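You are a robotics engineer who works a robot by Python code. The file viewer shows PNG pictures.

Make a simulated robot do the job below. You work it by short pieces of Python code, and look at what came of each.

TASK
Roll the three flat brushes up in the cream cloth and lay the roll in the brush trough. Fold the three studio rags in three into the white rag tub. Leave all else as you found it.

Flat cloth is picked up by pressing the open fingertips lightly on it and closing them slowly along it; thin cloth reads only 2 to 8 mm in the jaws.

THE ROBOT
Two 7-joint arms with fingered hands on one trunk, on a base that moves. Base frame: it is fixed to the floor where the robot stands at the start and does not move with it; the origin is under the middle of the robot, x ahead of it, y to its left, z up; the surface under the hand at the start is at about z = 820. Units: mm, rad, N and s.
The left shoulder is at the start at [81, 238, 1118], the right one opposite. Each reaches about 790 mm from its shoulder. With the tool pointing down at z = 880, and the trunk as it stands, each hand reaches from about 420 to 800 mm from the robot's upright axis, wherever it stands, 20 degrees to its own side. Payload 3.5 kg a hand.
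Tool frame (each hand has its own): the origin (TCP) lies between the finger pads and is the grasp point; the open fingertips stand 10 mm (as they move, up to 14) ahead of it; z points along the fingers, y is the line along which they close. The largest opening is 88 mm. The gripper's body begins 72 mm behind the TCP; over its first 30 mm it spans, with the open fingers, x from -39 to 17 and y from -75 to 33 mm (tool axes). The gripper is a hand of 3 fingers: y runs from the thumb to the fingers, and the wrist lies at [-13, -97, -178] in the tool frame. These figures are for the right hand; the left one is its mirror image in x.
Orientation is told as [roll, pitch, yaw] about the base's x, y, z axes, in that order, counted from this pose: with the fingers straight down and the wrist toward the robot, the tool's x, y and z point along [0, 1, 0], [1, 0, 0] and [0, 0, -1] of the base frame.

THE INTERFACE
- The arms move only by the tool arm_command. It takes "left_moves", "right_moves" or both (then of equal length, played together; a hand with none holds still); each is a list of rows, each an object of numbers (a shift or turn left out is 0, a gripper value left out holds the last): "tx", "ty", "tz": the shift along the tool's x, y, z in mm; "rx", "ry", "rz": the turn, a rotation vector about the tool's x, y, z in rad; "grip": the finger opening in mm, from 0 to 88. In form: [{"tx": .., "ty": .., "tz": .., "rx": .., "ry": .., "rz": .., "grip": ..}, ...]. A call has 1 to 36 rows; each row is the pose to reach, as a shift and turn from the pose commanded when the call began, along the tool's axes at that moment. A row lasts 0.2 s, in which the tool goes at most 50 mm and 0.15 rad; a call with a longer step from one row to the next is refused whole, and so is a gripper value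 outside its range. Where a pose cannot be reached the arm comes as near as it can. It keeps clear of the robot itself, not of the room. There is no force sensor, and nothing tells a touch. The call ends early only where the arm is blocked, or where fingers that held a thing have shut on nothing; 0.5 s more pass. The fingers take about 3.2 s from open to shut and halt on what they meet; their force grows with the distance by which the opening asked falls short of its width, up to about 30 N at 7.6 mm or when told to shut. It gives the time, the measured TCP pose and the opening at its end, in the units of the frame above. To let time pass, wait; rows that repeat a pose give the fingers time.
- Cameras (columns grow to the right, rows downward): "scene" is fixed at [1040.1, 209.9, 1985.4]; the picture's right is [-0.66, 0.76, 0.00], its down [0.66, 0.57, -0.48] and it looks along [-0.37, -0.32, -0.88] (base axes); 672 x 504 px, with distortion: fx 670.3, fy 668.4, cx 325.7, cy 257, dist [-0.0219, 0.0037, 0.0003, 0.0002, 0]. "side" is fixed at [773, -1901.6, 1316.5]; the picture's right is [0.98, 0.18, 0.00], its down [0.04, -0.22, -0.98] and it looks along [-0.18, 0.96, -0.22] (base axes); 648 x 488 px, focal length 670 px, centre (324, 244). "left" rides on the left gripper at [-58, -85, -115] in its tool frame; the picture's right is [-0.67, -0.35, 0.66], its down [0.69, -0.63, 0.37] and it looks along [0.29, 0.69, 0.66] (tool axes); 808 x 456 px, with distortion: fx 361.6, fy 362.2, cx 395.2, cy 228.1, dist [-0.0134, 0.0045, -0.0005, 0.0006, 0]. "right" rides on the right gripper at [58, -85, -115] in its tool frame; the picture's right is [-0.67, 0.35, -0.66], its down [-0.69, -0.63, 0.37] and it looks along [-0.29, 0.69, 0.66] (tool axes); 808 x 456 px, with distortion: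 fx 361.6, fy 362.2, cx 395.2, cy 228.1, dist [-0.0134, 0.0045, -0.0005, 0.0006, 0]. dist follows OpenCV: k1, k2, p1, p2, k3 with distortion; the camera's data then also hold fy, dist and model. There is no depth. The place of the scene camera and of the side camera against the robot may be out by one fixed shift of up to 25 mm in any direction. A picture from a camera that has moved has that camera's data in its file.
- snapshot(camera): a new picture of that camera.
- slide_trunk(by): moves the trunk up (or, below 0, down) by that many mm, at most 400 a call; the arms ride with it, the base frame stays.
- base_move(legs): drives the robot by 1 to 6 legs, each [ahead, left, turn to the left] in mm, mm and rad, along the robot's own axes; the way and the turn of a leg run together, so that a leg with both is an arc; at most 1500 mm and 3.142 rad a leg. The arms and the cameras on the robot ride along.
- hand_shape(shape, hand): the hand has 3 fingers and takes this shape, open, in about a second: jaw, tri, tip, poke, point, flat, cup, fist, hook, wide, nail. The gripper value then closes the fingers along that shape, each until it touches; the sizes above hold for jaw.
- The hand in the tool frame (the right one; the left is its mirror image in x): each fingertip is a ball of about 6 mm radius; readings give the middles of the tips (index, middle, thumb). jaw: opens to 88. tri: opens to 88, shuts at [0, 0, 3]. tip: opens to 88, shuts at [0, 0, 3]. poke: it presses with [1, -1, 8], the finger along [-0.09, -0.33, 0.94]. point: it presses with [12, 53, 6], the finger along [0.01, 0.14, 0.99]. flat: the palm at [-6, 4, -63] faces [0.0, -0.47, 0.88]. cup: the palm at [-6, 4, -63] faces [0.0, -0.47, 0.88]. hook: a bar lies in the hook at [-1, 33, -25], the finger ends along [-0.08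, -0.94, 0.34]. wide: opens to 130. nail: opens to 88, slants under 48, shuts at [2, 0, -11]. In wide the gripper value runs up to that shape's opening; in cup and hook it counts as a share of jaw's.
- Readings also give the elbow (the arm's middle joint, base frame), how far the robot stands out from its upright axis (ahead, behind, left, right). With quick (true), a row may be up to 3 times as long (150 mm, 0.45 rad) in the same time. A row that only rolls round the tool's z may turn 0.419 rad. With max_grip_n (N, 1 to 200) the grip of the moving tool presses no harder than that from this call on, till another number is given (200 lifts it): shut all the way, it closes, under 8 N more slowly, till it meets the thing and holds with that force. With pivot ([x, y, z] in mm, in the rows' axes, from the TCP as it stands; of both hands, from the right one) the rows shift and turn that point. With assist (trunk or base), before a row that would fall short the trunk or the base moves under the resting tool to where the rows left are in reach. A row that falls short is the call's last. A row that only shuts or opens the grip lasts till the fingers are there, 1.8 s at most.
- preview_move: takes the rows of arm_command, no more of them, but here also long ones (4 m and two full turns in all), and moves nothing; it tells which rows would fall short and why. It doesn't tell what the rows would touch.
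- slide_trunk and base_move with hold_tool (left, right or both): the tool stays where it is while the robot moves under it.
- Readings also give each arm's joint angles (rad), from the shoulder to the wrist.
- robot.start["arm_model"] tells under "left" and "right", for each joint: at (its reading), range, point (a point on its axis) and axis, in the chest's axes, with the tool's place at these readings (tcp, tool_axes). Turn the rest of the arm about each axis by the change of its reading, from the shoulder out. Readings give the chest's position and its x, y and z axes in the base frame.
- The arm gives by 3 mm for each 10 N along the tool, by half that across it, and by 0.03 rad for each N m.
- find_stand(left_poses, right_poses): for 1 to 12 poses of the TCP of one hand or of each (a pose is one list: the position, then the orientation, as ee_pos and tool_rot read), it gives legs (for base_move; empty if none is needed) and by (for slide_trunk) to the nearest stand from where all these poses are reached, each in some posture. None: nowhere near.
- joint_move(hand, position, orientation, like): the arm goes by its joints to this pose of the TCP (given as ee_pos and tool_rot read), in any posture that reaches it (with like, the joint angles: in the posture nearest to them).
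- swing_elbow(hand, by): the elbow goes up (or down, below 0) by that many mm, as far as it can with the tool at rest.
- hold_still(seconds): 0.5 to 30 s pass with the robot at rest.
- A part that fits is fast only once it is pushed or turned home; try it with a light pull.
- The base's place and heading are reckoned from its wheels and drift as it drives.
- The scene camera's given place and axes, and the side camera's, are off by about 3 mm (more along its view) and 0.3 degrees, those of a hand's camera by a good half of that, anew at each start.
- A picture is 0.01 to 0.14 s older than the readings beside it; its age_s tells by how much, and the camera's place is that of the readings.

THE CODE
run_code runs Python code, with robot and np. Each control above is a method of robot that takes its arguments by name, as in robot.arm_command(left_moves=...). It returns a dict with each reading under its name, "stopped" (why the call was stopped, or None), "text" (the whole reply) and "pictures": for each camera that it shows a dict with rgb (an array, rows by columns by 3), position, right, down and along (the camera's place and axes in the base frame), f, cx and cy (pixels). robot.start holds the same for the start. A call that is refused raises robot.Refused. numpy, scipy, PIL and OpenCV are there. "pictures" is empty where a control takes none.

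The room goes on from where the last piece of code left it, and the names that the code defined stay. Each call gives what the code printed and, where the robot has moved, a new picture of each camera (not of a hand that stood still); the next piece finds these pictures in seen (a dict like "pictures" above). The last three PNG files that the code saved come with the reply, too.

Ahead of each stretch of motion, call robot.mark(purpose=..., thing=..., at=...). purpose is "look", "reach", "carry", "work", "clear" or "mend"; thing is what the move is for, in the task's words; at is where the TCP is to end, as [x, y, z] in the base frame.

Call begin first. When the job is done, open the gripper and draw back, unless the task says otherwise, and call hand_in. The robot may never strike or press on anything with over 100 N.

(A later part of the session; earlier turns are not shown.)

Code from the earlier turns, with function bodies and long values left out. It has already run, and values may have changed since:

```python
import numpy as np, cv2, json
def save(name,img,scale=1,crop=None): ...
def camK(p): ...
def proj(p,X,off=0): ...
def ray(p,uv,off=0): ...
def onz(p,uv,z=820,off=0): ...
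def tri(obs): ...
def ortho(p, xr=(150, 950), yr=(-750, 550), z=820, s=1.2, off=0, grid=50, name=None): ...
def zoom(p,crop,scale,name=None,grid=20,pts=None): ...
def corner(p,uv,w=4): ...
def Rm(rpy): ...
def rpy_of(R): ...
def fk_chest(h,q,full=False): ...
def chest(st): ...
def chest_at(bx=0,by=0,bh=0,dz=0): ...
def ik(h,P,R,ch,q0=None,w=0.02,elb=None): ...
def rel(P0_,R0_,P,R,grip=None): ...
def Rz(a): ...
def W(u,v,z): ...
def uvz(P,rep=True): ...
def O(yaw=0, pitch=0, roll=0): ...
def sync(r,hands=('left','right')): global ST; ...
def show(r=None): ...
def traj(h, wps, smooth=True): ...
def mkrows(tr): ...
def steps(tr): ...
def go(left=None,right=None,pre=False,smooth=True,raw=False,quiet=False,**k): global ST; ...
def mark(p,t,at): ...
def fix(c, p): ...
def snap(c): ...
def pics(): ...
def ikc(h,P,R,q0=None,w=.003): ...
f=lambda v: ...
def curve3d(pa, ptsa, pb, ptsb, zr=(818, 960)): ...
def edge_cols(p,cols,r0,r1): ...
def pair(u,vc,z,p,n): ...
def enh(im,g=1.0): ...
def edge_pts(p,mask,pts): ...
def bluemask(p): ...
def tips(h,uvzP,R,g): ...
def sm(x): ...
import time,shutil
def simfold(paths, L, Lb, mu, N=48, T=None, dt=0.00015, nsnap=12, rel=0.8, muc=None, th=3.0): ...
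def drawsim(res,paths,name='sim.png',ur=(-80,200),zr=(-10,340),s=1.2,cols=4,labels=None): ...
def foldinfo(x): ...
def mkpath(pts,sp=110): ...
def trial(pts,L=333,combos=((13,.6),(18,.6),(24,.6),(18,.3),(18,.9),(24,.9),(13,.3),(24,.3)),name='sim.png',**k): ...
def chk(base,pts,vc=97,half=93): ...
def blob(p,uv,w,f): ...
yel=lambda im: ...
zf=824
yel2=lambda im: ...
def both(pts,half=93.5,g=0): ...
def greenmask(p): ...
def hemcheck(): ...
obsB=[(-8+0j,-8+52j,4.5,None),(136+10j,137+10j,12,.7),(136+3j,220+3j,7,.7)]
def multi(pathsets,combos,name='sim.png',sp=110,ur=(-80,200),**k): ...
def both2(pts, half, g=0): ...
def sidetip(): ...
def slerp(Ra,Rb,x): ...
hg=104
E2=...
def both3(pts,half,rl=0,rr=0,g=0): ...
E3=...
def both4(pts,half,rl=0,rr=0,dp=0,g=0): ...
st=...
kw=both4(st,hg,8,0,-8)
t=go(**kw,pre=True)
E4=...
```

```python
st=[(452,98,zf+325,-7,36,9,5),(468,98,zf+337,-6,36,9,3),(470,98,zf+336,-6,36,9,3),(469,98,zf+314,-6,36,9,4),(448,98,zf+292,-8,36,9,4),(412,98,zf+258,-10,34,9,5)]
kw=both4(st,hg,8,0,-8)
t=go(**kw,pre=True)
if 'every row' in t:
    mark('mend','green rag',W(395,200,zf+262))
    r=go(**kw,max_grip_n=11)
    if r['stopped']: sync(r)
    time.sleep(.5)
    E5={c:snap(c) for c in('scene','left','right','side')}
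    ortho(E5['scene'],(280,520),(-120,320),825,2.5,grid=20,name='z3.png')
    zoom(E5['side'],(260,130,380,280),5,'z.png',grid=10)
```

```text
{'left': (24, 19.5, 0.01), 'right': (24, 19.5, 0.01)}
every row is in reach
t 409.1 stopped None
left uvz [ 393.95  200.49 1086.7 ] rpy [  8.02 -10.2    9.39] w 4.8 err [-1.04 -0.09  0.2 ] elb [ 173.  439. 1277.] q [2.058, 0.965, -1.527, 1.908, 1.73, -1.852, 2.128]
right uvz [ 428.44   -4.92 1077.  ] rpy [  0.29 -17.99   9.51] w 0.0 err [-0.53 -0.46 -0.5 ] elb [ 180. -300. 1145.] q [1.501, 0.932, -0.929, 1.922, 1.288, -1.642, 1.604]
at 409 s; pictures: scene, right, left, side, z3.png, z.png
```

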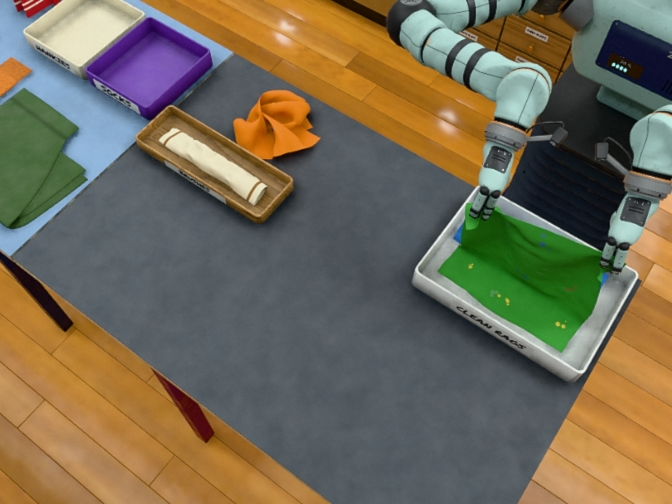

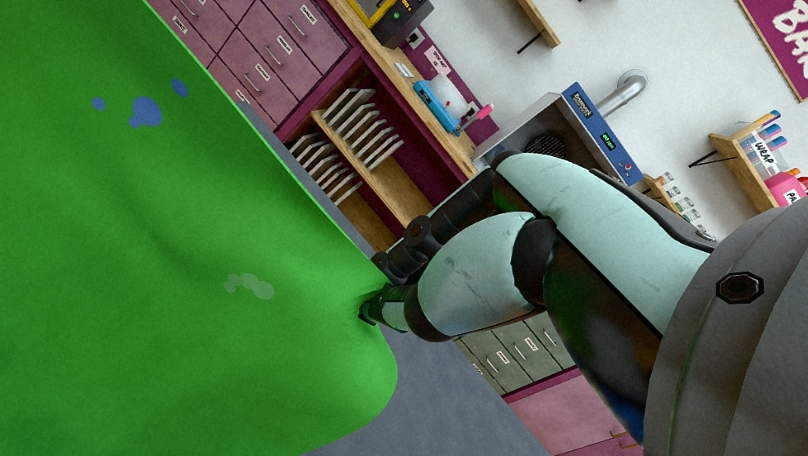

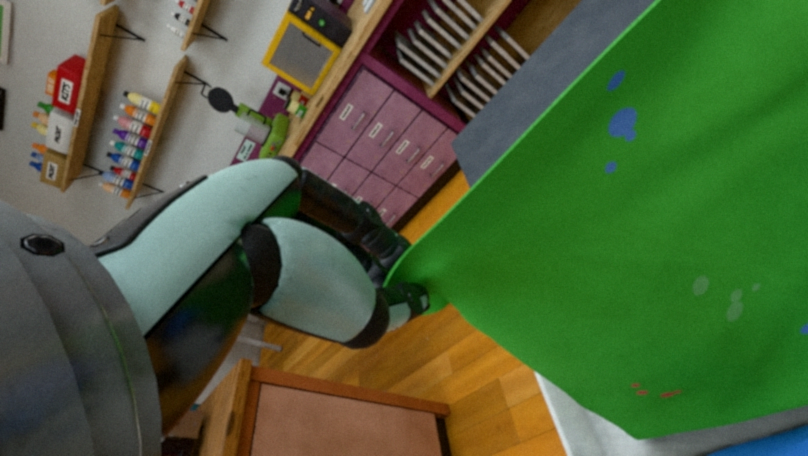

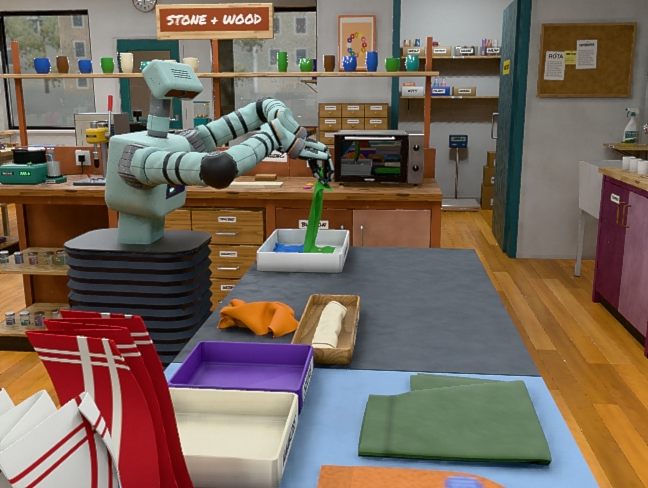

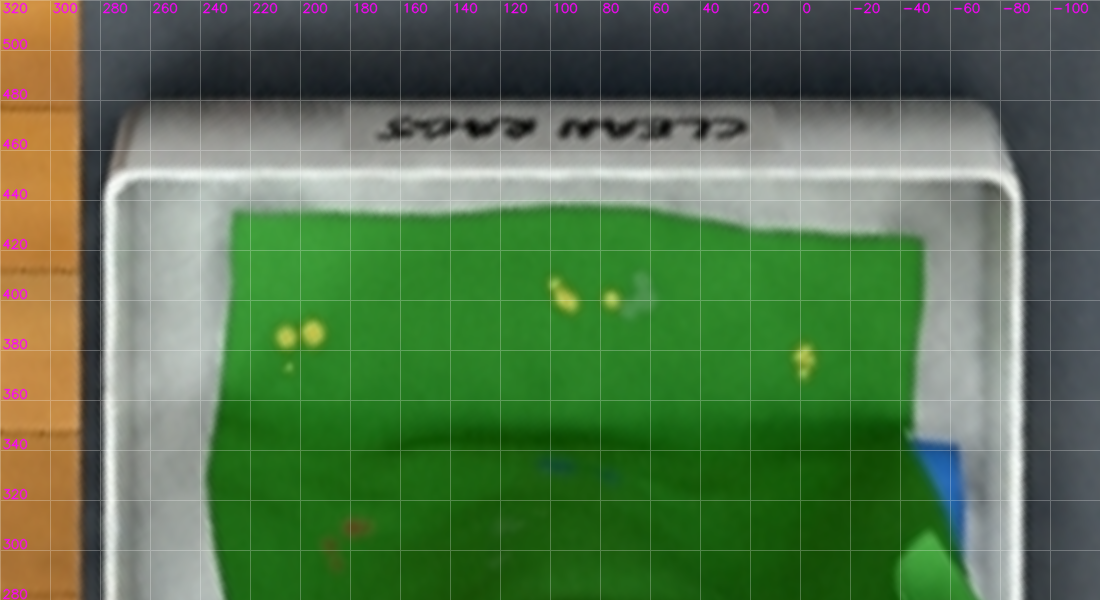

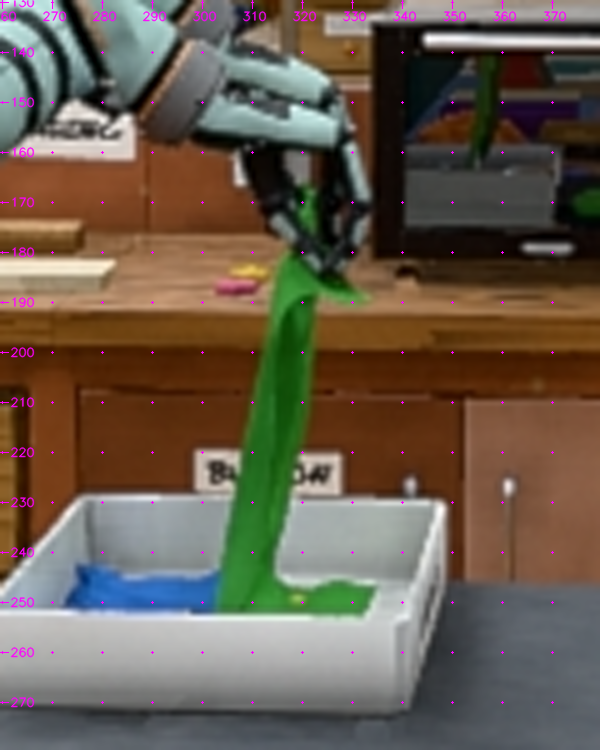

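```python
Lg=338;Lh2=331
pre=[(28,Lh2+10,0),(28,Lh2-10,0),(48,Lh2-38,0),(82,Lh2-72,0)]
def cand(x1,p1,x2,p2,xe): return pre+[(x1,Lh2-p1,0),(x1,Lh2-p1-1,0),((x1+x2)/2+5,Lh2-(p1+p2)/2+6,0),(x2,Lh2-p2,0),(x2,Lh2-p2-1,0),((x2+xe)/2+5,68,-10),(xe,36,-20)]
cb=((15,.4),(18,.4),(18,.7),(22,.5))
res=multi([cand(150,95,5,208,98),cand(160,100,10,212,105),cand(145,102,0,214,100)],cb,obs=obsB,k0=-.03,rel=.6,sp=100)
for b in range(12): print(str(foldinfo(res[2][b])).replace('np.float64',''))
```

```text
0 (15, 0.4) ('held 96', [((0.98), 98), ((0.66), 16), ((0.32), 123)], 'hem 17', 'h 43')
0 (18, 0.4) ('held 96', [((0.96), 98), ((0.66), 16), ((0.32), 118)], 'hem 12', 'h 43')
0 (18, 0.7) ('held 96', [((0.96), 98), ((0.66), 18), ((0.32), 122)], 'hem 15', 'h 43')
0 (22, 0.5) ('held 96', [((0.98), 98), ((0.66), 18), ((0.34), 117)], 'hem 8', 'h 43')
1 (15, 0.4) ('held 103', [((0.98), 105), ((0.66), 18), ((0.32), 123)], 'hem 17', 'h 43')
1 (18, 0.4) ('held 103', [((0.98), 105), ((0.66), 22), ((0.34), 122)], 'hem 13', 'h 43')
1 (18, 0.7) ('held 103', [((0.98), 105), ((0.66), 23), ((0.34), 124)], 'hem 15', 'h 43')
1 (22, 0.5) ('held 103', [((0.98), 105), ((0.68), 25), ((0.36), 121)], 'hem 8', 'h 43')
2 (15, 0.4) ('held 98', [((0.98), 100), ((0.66), 17), ((0.32), 123)], 'hem 17', 'h 43')
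2 (18, 0.4) ('held 98', [((0.98), 100), ((0.66), 18), ((0.34), 120)], 'hem 12', 'h 43')
2 (18, 0.7) ('held 98', [((0.98), 100), ((0.66), 20), ((0.34), 123)], 'hem 15', 'h 43')
2 (22, 0.5) ('held 98', [((0.98), 100), ((0.68), 20), ((0.34), 119)], 'hem 8', 'h 43')
('held 120', [((0.66), 16), ((0.32), 124)], 'hem 17', 'h 18')
('held 117', [((0.66), 14), ((0.32), 119)], 'hem 12', 'h 20')
('held 117', [((0.68), 16), ((0.32), 122)], 'hem 15', 'h 21')
('held 105', [((0.68), 10), ((0.34), 117)], 'hem 8', 'h 24')
('held 123', [((0.66), 17), ((0.32), 124)], 'hem 17', 'h 18')
('held 121', [((0.68), 19), ((0.34), 124)], 'hem 13', 'h 20')
('held 120', [((0.68), 19), ((0.34), 124)], 'hem 15', 'h 20')
('held 109', [((0.7), 18), ((0.36), 121)], 'hem 8', 'h 24')
('held 122', [((0.66), 17), ((0.32), 124)], 'hem 17', 'h 18')
('held 118', [((0.68), 16), ((0.34), 121)], 'hem 12', 'h 20')
('held 119', [((0.68), 18), ((0.34), 123)], 'hem 15', 'h 21')
('held 107', [((0.68), 14), ((0.34), 119)], 'hem 7', 'h 24')
at 409 s; pictures: sim.png
```

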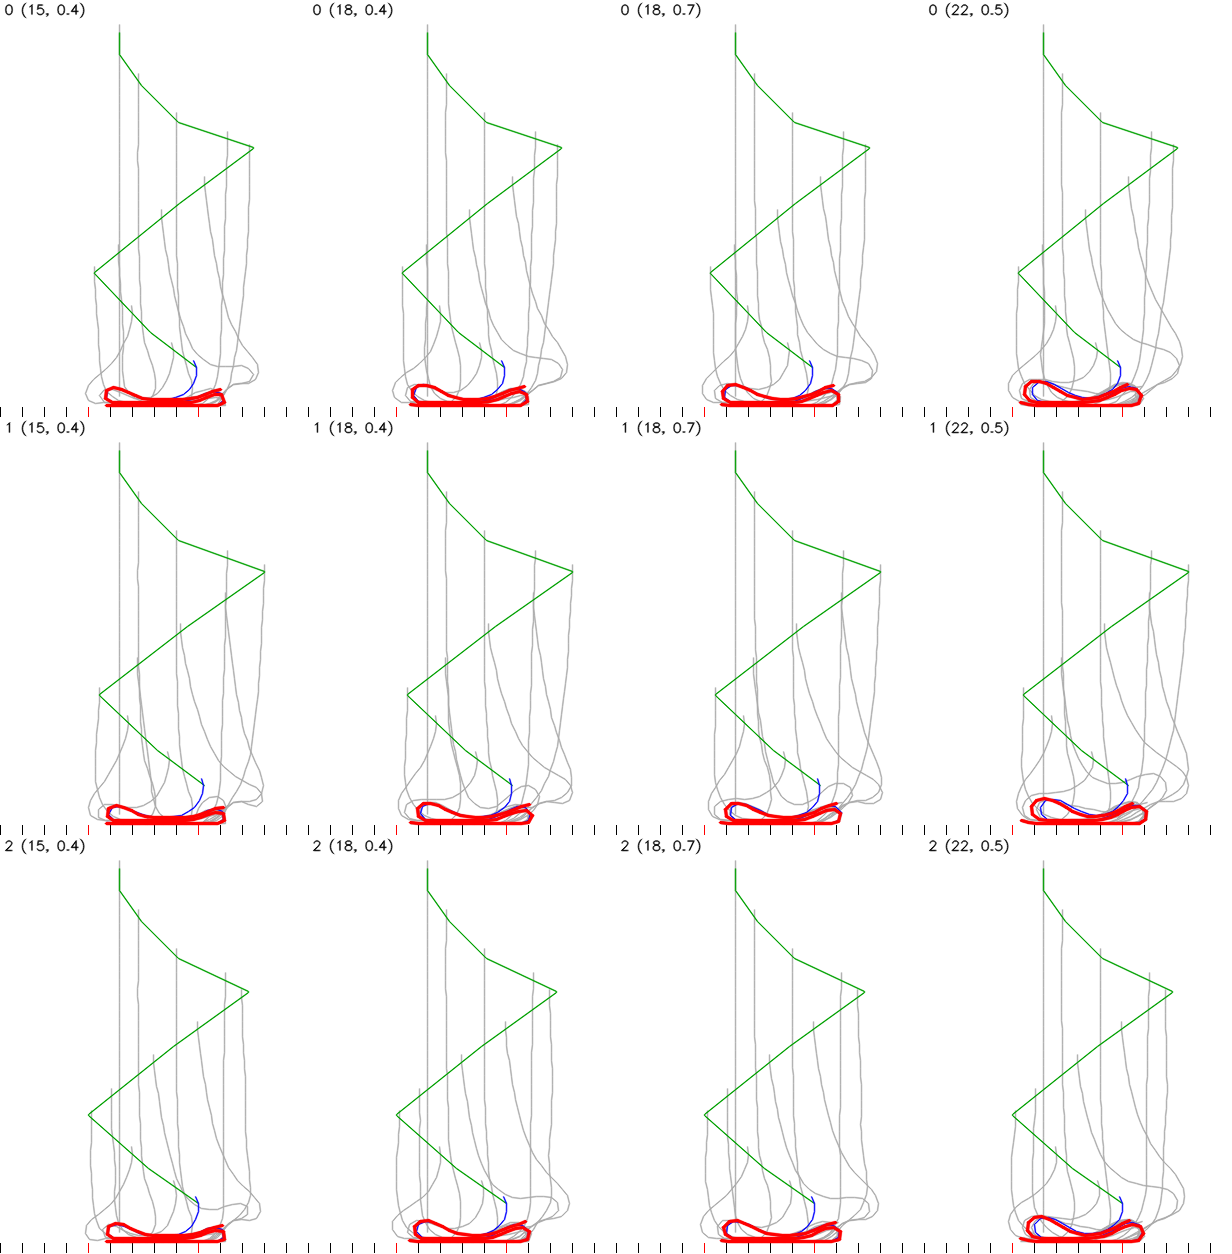

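```python
st=[(332,97,zf+229,-8,26,8,6),(398,97,zf+180,-2,24,8,5),(474,97,zf+122,2,20,7,6)]
kw=both4(st,hg,8,0,-8)
t=go(**kw,pre=True)
if 'every row' in t:
    mark('work','green rag',W(464,200,zf+126))
    r=go(**kw,max_grip_n=11)
    if r['stopped']: sync(r)
    E6={c:snap(c) for c in('scene','left','right','side')}
    ortho(E6['scene'],(200,520),(-120,320),835,2.5,grid=20,name='z3.png')
    zoom(E6['side'],(250,160,380,280),6,'z.png',grid=10)
```

```text
{'left': (17, 24.5, 0.021), 'right': (17, 26.3, 0.021)}
every row is in reach
t 413.3 stopped None
left uvz [463.43 201.   948.9 ] rpy [8.19 2.01 5.61] w 4.8 err [-0.61  0.5  -0.6 ] elb [ 211.  414. 1183.] q [1.749, 0.785, -1.513, 1.515, 1.543, -1.545, 1.733]
right uvz [484.12  -6.19 942.5 ] rpy [ 0.11 -5.79  5.73] w 0.0 err [0.1  0.28 0.  ] elb [ 196. -260. 1088.] q [1.386, 0.733, -1.035, 1.536, 1.194, -1.464, 1.429]
at 414 s; pictures: scene, right, left, side, z3.png, z.png
```

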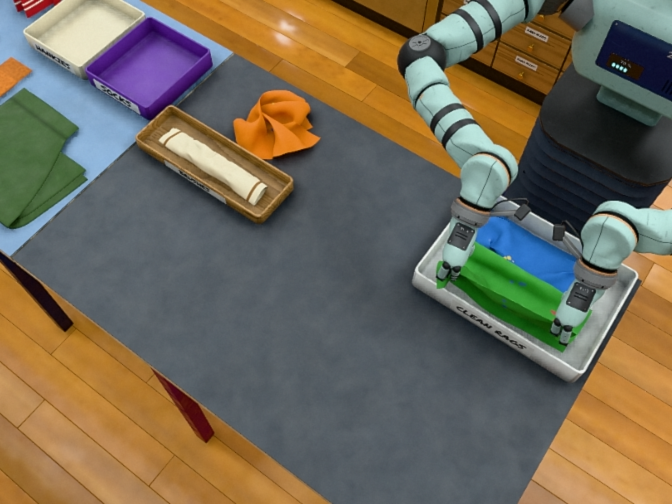

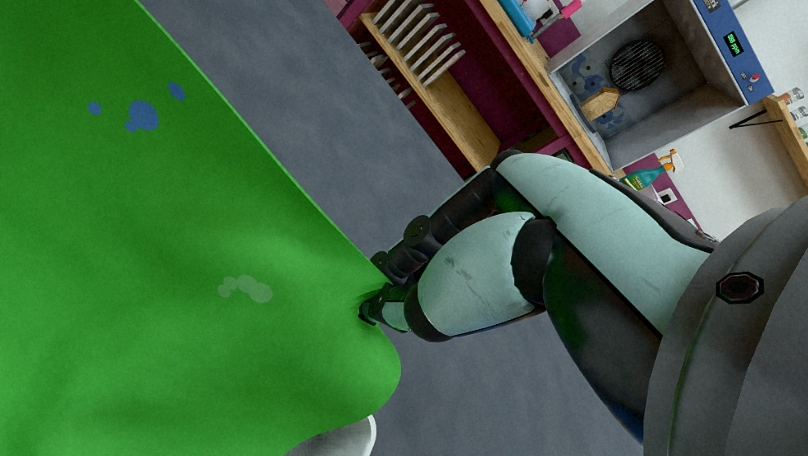

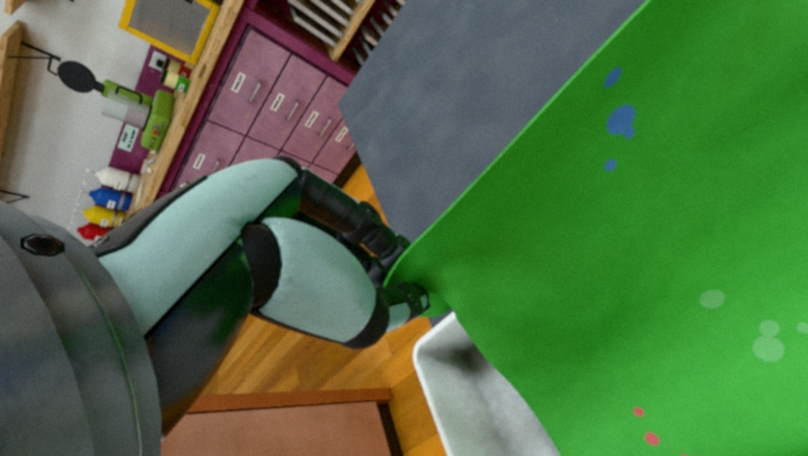

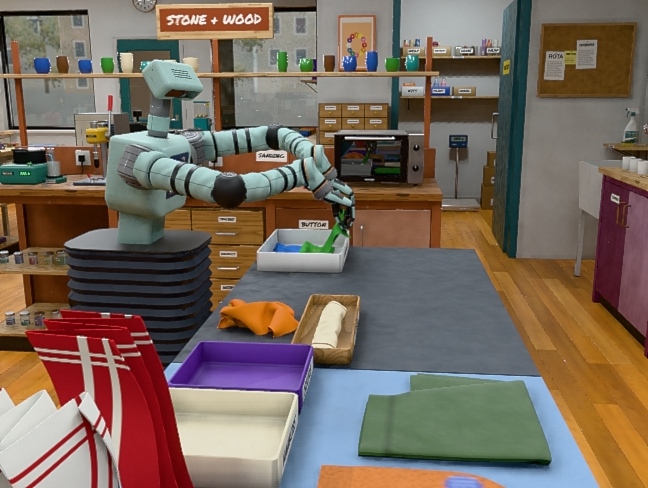

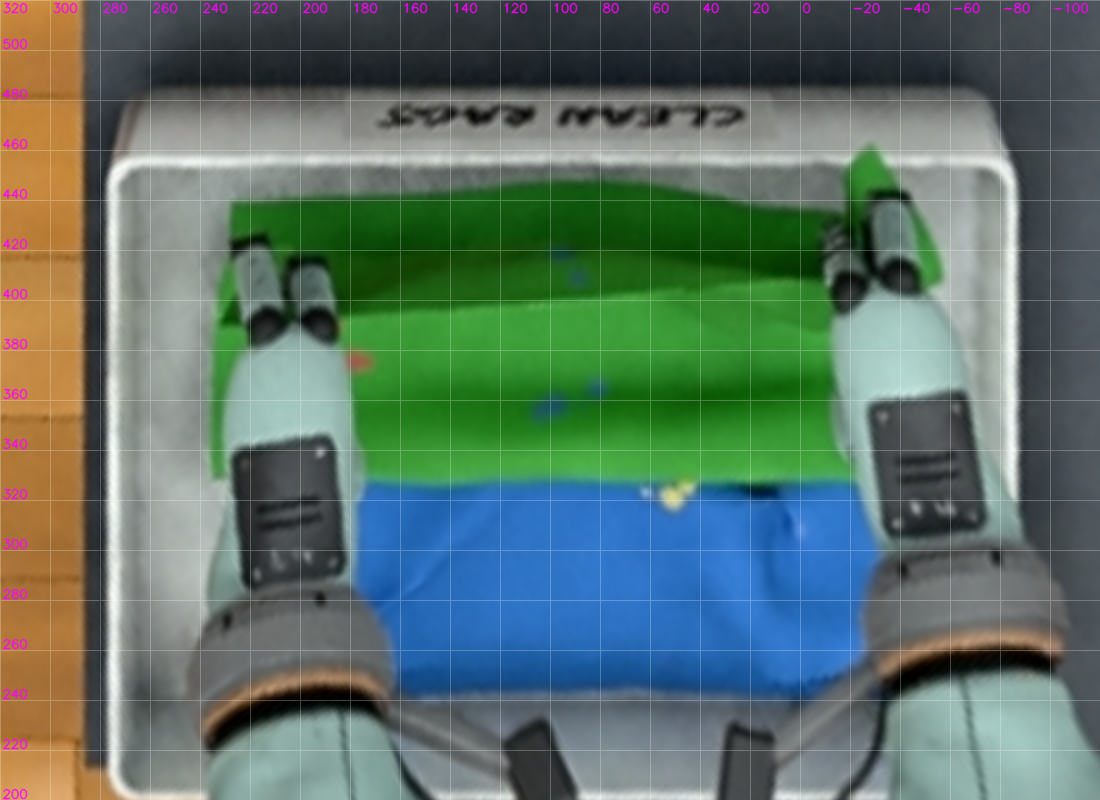

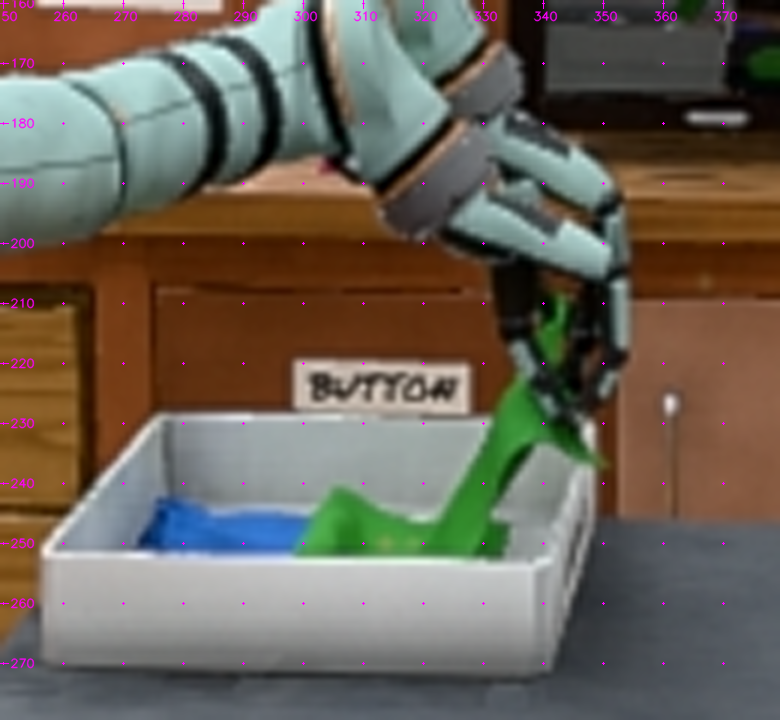

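```python
show()
import inspect
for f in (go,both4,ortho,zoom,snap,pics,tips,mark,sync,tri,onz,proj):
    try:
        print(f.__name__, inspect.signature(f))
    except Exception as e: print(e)
F0=pics()
print(type(F0), F0.keys() if hasattr(F0,'keys') else '')
```

```text
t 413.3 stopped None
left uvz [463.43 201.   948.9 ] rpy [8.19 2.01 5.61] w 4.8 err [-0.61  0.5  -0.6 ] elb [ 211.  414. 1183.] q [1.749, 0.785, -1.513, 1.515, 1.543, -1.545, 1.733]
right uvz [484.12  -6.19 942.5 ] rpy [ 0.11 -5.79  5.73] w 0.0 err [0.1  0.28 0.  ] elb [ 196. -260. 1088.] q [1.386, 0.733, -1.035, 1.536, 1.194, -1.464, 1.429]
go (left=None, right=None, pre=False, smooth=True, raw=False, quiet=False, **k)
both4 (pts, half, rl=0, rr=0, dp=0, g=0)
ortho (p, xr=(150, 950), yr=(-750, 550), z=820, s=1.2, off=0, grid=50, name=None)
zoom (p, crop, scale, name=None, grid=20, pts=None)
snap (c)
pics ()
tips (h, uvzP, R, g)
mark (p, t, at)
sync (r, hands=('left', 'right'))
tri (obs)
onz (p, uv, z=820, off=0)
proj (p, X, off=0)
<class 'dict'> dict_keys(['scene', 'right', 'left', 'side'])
at 414 s; pictures: none, as the robot has not moved
```

```python
from PIL import Image
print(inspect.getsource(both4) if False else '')
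Image.fromarray(F0['scene']['rgb']).resize((1344,1008),Image.LANCZOS).save('scene.png')
im=np.vstack([F0['left']['rgb'],F0['right']['rgb']])
Image.fromarray(im).resize((1212,1368),Image.LANCZOS).save('hands.png')
Image.fromarray(F0['side']['rgb']).resize((1296,976),Image.LANCZOS).save('side.png')
```

```text
at 414 s; pictures: scene.png, hands.png, side.png
```

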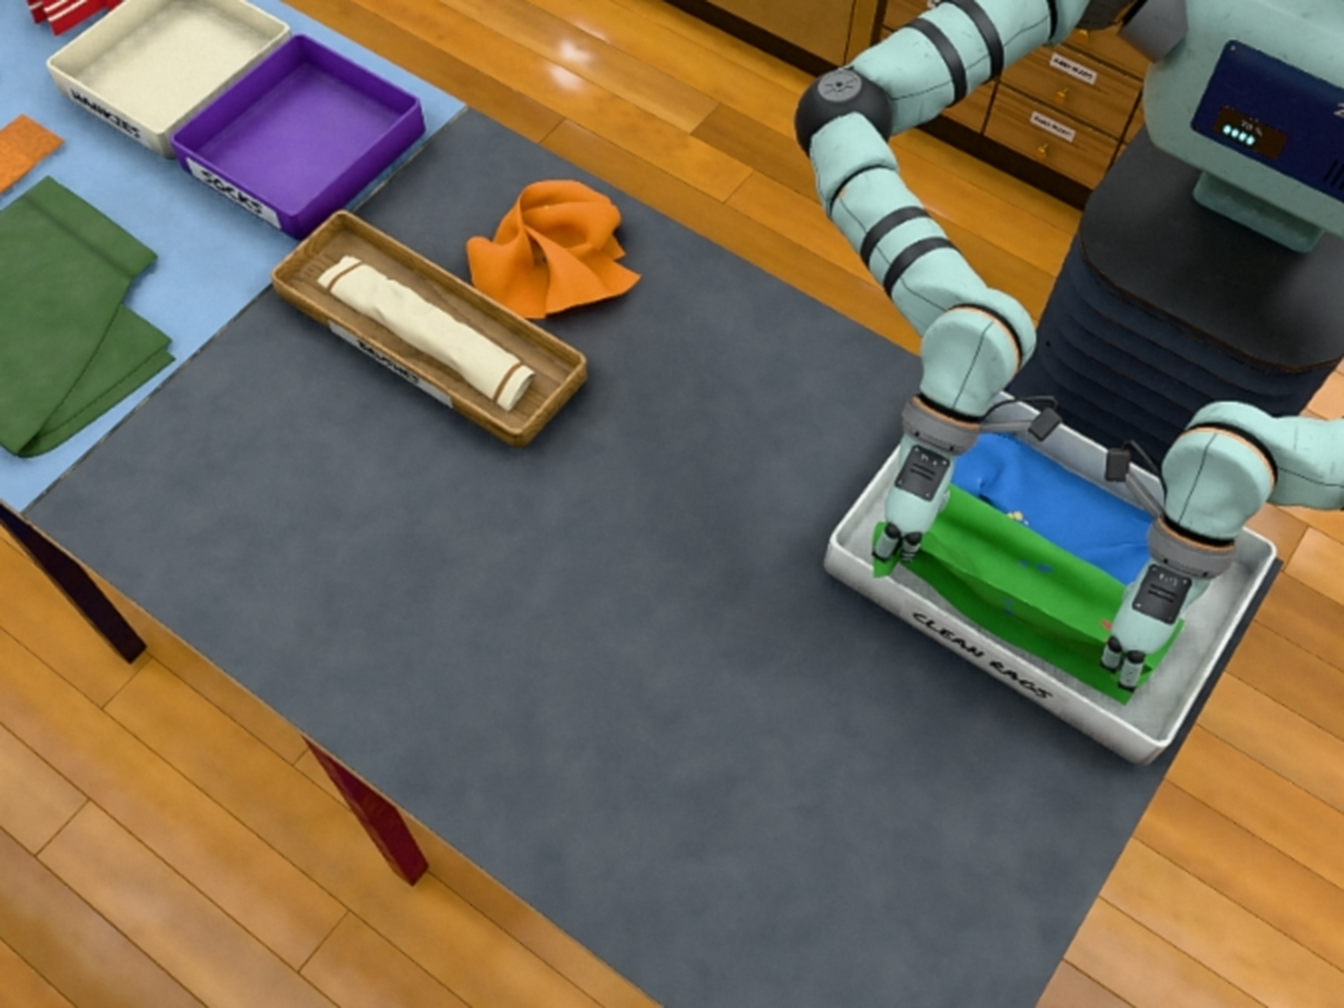

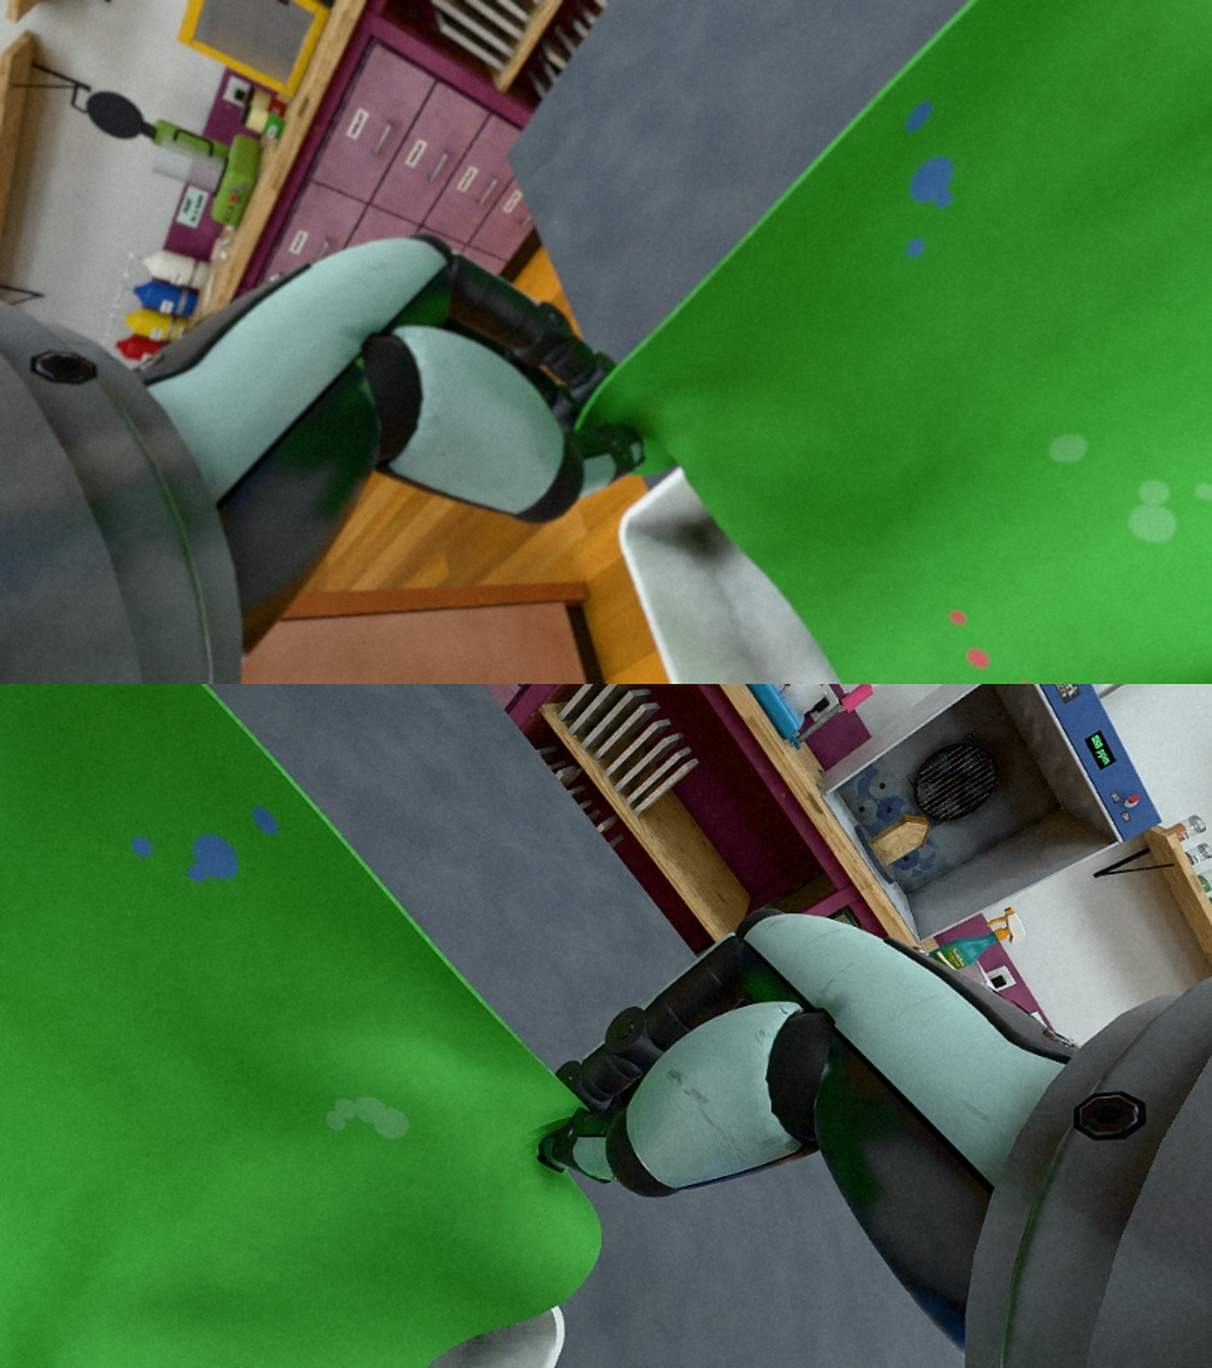

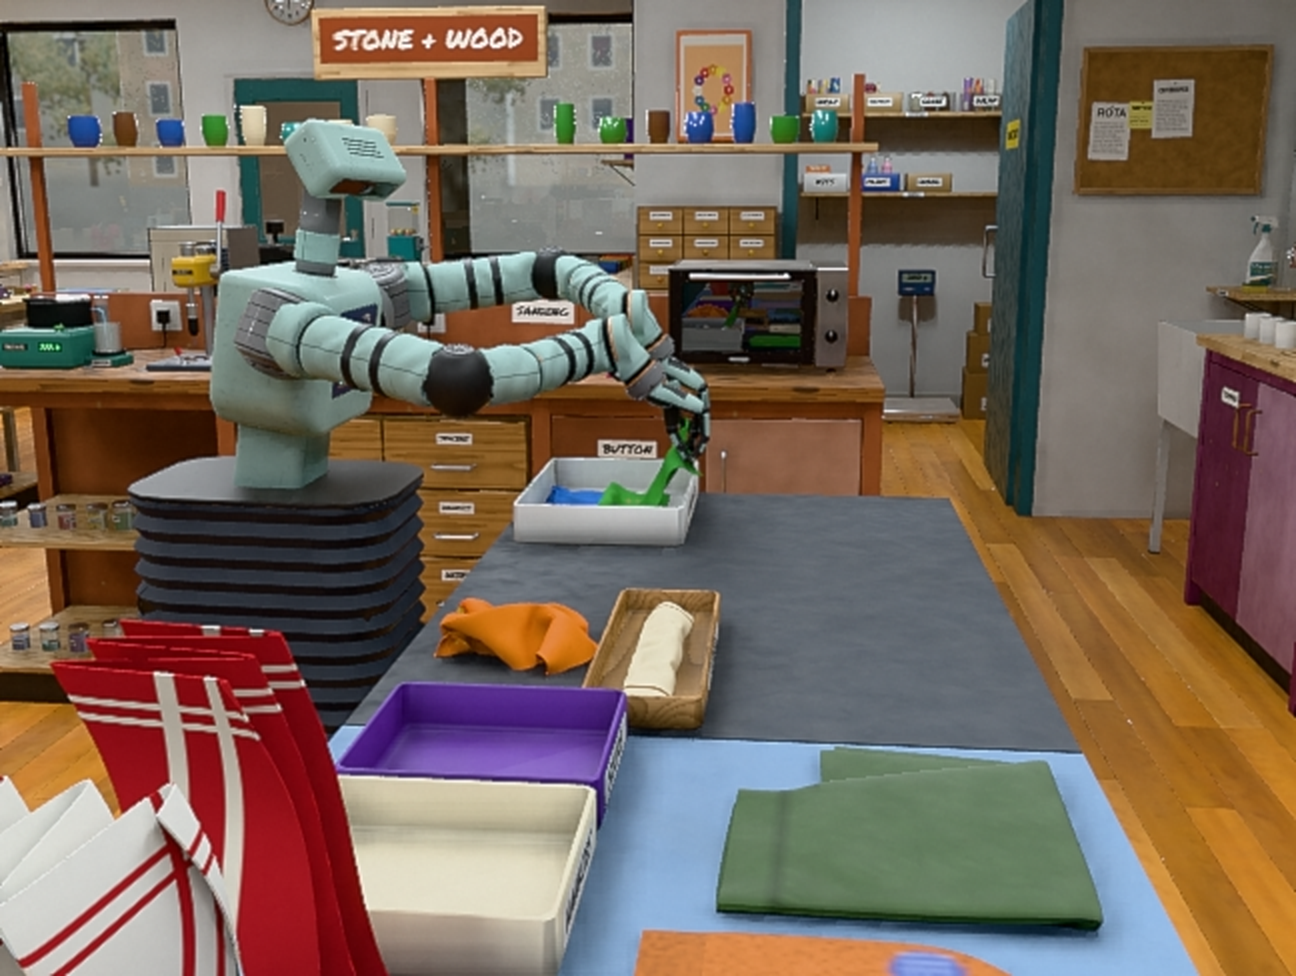

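```python
zoom(F0['side'],(250,190,370,280),10,'a.png',grid=10)
zoom(F0['scene'],(400,180,650,390),5,'b.png',grid=20)
ortho(F0['scene'],(200,540),(-120,320),835,3,grid=20,name='c.png')
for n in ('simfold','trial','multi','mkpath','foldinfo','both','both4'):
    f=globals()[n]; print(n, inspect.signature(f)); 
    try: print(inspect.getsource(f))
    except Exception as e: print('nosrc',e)
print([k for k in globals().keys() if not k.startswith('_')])
```

```text
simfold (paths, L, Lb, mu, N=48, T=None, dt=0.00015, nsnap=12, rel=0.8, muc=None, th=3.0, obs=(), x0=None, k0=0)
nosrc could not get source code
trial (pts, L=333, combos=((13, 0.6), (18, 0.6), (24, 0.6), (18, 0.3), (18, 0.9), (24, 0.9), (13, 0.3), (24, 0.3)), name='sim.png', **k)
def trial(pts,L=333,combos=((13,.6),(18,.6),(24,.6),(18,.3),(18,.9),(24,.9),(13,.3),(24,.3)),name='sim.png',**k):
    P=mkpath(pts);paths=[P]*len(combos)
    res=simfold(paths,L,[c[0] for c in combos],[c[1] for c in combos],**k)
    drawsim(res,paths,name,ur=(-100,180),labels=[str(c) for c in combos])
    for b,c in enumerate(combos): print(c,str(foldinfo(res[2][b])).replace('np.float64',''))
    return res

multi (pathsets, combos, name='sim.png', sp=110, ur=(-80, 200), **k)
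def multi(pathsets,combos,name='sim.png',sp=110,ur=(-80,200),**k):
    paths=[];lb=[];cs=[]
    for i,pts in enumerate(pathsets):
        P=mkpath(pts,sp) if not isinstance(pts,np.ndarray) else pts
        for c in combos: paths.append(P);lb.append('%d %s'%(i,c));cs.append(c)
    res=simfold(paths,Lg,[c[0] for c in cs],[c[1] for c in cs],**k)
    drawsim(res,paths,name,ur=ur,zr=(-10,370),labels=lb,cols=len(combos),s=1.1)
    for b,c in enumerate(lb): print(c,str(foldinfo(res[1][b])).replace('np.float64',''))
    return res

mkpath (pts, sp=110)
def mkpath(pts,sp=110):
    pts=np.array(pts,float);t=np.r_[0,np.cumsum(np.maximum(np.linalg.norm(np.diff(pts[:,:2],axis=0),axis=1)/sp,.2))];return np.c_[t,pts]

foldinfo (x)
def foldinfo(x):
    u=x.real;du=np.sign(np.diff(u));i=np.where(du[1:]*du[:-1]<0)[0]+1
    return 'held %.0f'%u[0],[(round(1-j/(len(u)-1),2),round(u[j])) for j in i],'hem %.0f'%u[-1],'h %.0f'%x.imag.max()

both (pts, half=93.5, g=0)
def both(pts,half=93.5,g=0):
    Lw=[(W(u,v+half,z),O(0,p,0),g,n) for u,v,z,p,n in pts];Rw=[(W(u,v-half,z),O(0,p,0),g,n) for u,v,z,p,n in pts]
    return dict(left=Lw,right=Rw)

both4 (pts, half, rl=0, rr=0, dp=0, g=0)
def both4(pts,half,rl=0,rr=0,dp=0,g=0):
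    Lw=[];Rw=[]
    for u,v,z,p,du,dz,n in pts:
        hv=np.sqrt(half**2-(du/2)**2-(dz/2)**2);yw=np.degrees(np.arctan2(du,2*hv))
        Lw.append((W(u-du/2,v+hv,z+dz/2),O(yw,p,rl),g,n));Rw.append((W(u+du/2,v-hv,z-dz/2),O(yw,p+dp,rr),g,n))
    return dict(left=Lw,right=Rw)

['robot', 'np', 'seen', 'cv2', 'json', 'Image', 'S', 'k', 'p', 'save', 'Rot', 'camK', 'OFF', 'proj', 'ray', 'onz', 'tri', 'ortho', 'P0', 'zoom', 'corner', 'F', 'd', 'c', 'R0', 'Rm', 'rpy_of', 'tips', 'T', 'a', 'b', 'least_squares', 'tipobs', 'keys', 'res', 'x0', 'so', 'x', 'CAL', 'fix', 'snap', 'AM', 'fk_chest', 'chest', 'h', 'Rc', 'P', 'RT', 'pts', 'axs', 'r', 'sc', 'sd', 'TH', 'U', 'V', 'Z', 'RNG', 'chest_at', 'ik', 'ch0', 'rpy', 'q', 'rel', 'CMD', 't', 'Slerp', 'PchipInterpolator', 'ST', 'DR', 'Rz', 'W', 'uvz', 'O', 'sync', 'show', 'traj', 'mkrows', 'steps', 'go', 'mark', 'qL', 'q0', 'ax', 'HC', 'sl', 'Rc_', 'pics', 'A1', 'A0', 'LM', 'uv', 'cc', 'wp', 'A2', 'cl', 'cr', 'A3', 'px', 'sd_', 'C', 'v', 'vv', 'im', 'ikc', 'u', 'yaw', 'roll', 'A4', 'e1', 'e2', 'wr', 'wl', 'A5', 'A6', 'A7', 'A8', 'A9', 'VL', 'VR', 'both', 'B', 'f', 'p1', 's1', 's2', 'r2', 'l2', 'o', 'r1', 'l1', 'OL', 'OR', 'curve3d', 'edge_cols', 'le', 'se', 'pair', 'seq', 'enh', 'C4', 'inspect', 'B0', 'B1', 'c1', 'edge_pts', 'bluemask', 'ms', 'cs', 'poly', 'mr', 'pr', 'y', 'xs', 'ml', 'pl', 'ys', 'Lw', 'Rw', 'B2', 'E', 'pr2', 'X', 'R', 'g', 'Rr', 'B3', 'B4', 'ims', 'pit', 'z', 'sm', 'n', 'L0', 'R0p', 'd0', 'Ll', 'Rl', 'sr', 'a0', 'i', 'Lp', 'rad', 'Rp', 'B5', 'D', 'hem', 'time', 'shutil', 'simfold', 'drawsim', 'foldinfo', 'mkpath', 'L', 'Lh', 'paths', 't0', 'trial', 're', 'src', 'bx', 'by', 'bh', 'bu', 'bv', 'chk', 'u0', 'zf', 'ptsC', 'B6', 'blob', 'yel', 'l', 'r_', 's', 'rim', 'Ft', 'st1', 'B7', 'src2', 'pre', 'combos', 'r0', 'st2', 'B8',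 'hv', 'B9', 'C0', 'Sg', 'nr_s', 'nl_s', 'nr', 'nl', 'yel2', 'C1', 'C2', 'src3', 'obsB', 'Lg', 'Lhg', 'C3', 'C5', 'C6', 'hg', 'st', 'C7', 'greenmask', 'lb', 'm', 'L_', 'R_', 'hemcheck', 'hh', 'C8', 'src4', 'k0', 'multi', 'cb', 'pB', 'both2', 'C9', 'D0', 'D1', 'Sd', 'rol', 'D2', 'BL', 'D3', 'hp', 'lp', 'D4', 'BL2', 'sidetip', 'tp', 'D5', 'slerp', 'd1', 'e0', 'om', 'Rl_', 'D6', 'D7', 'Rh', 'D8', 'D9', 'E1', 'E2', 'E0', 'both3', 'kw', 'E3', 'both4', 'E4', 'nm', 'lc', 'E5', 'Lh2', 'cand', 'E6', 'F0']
at 414 s; pictures: a.png, b.png, c.png
```

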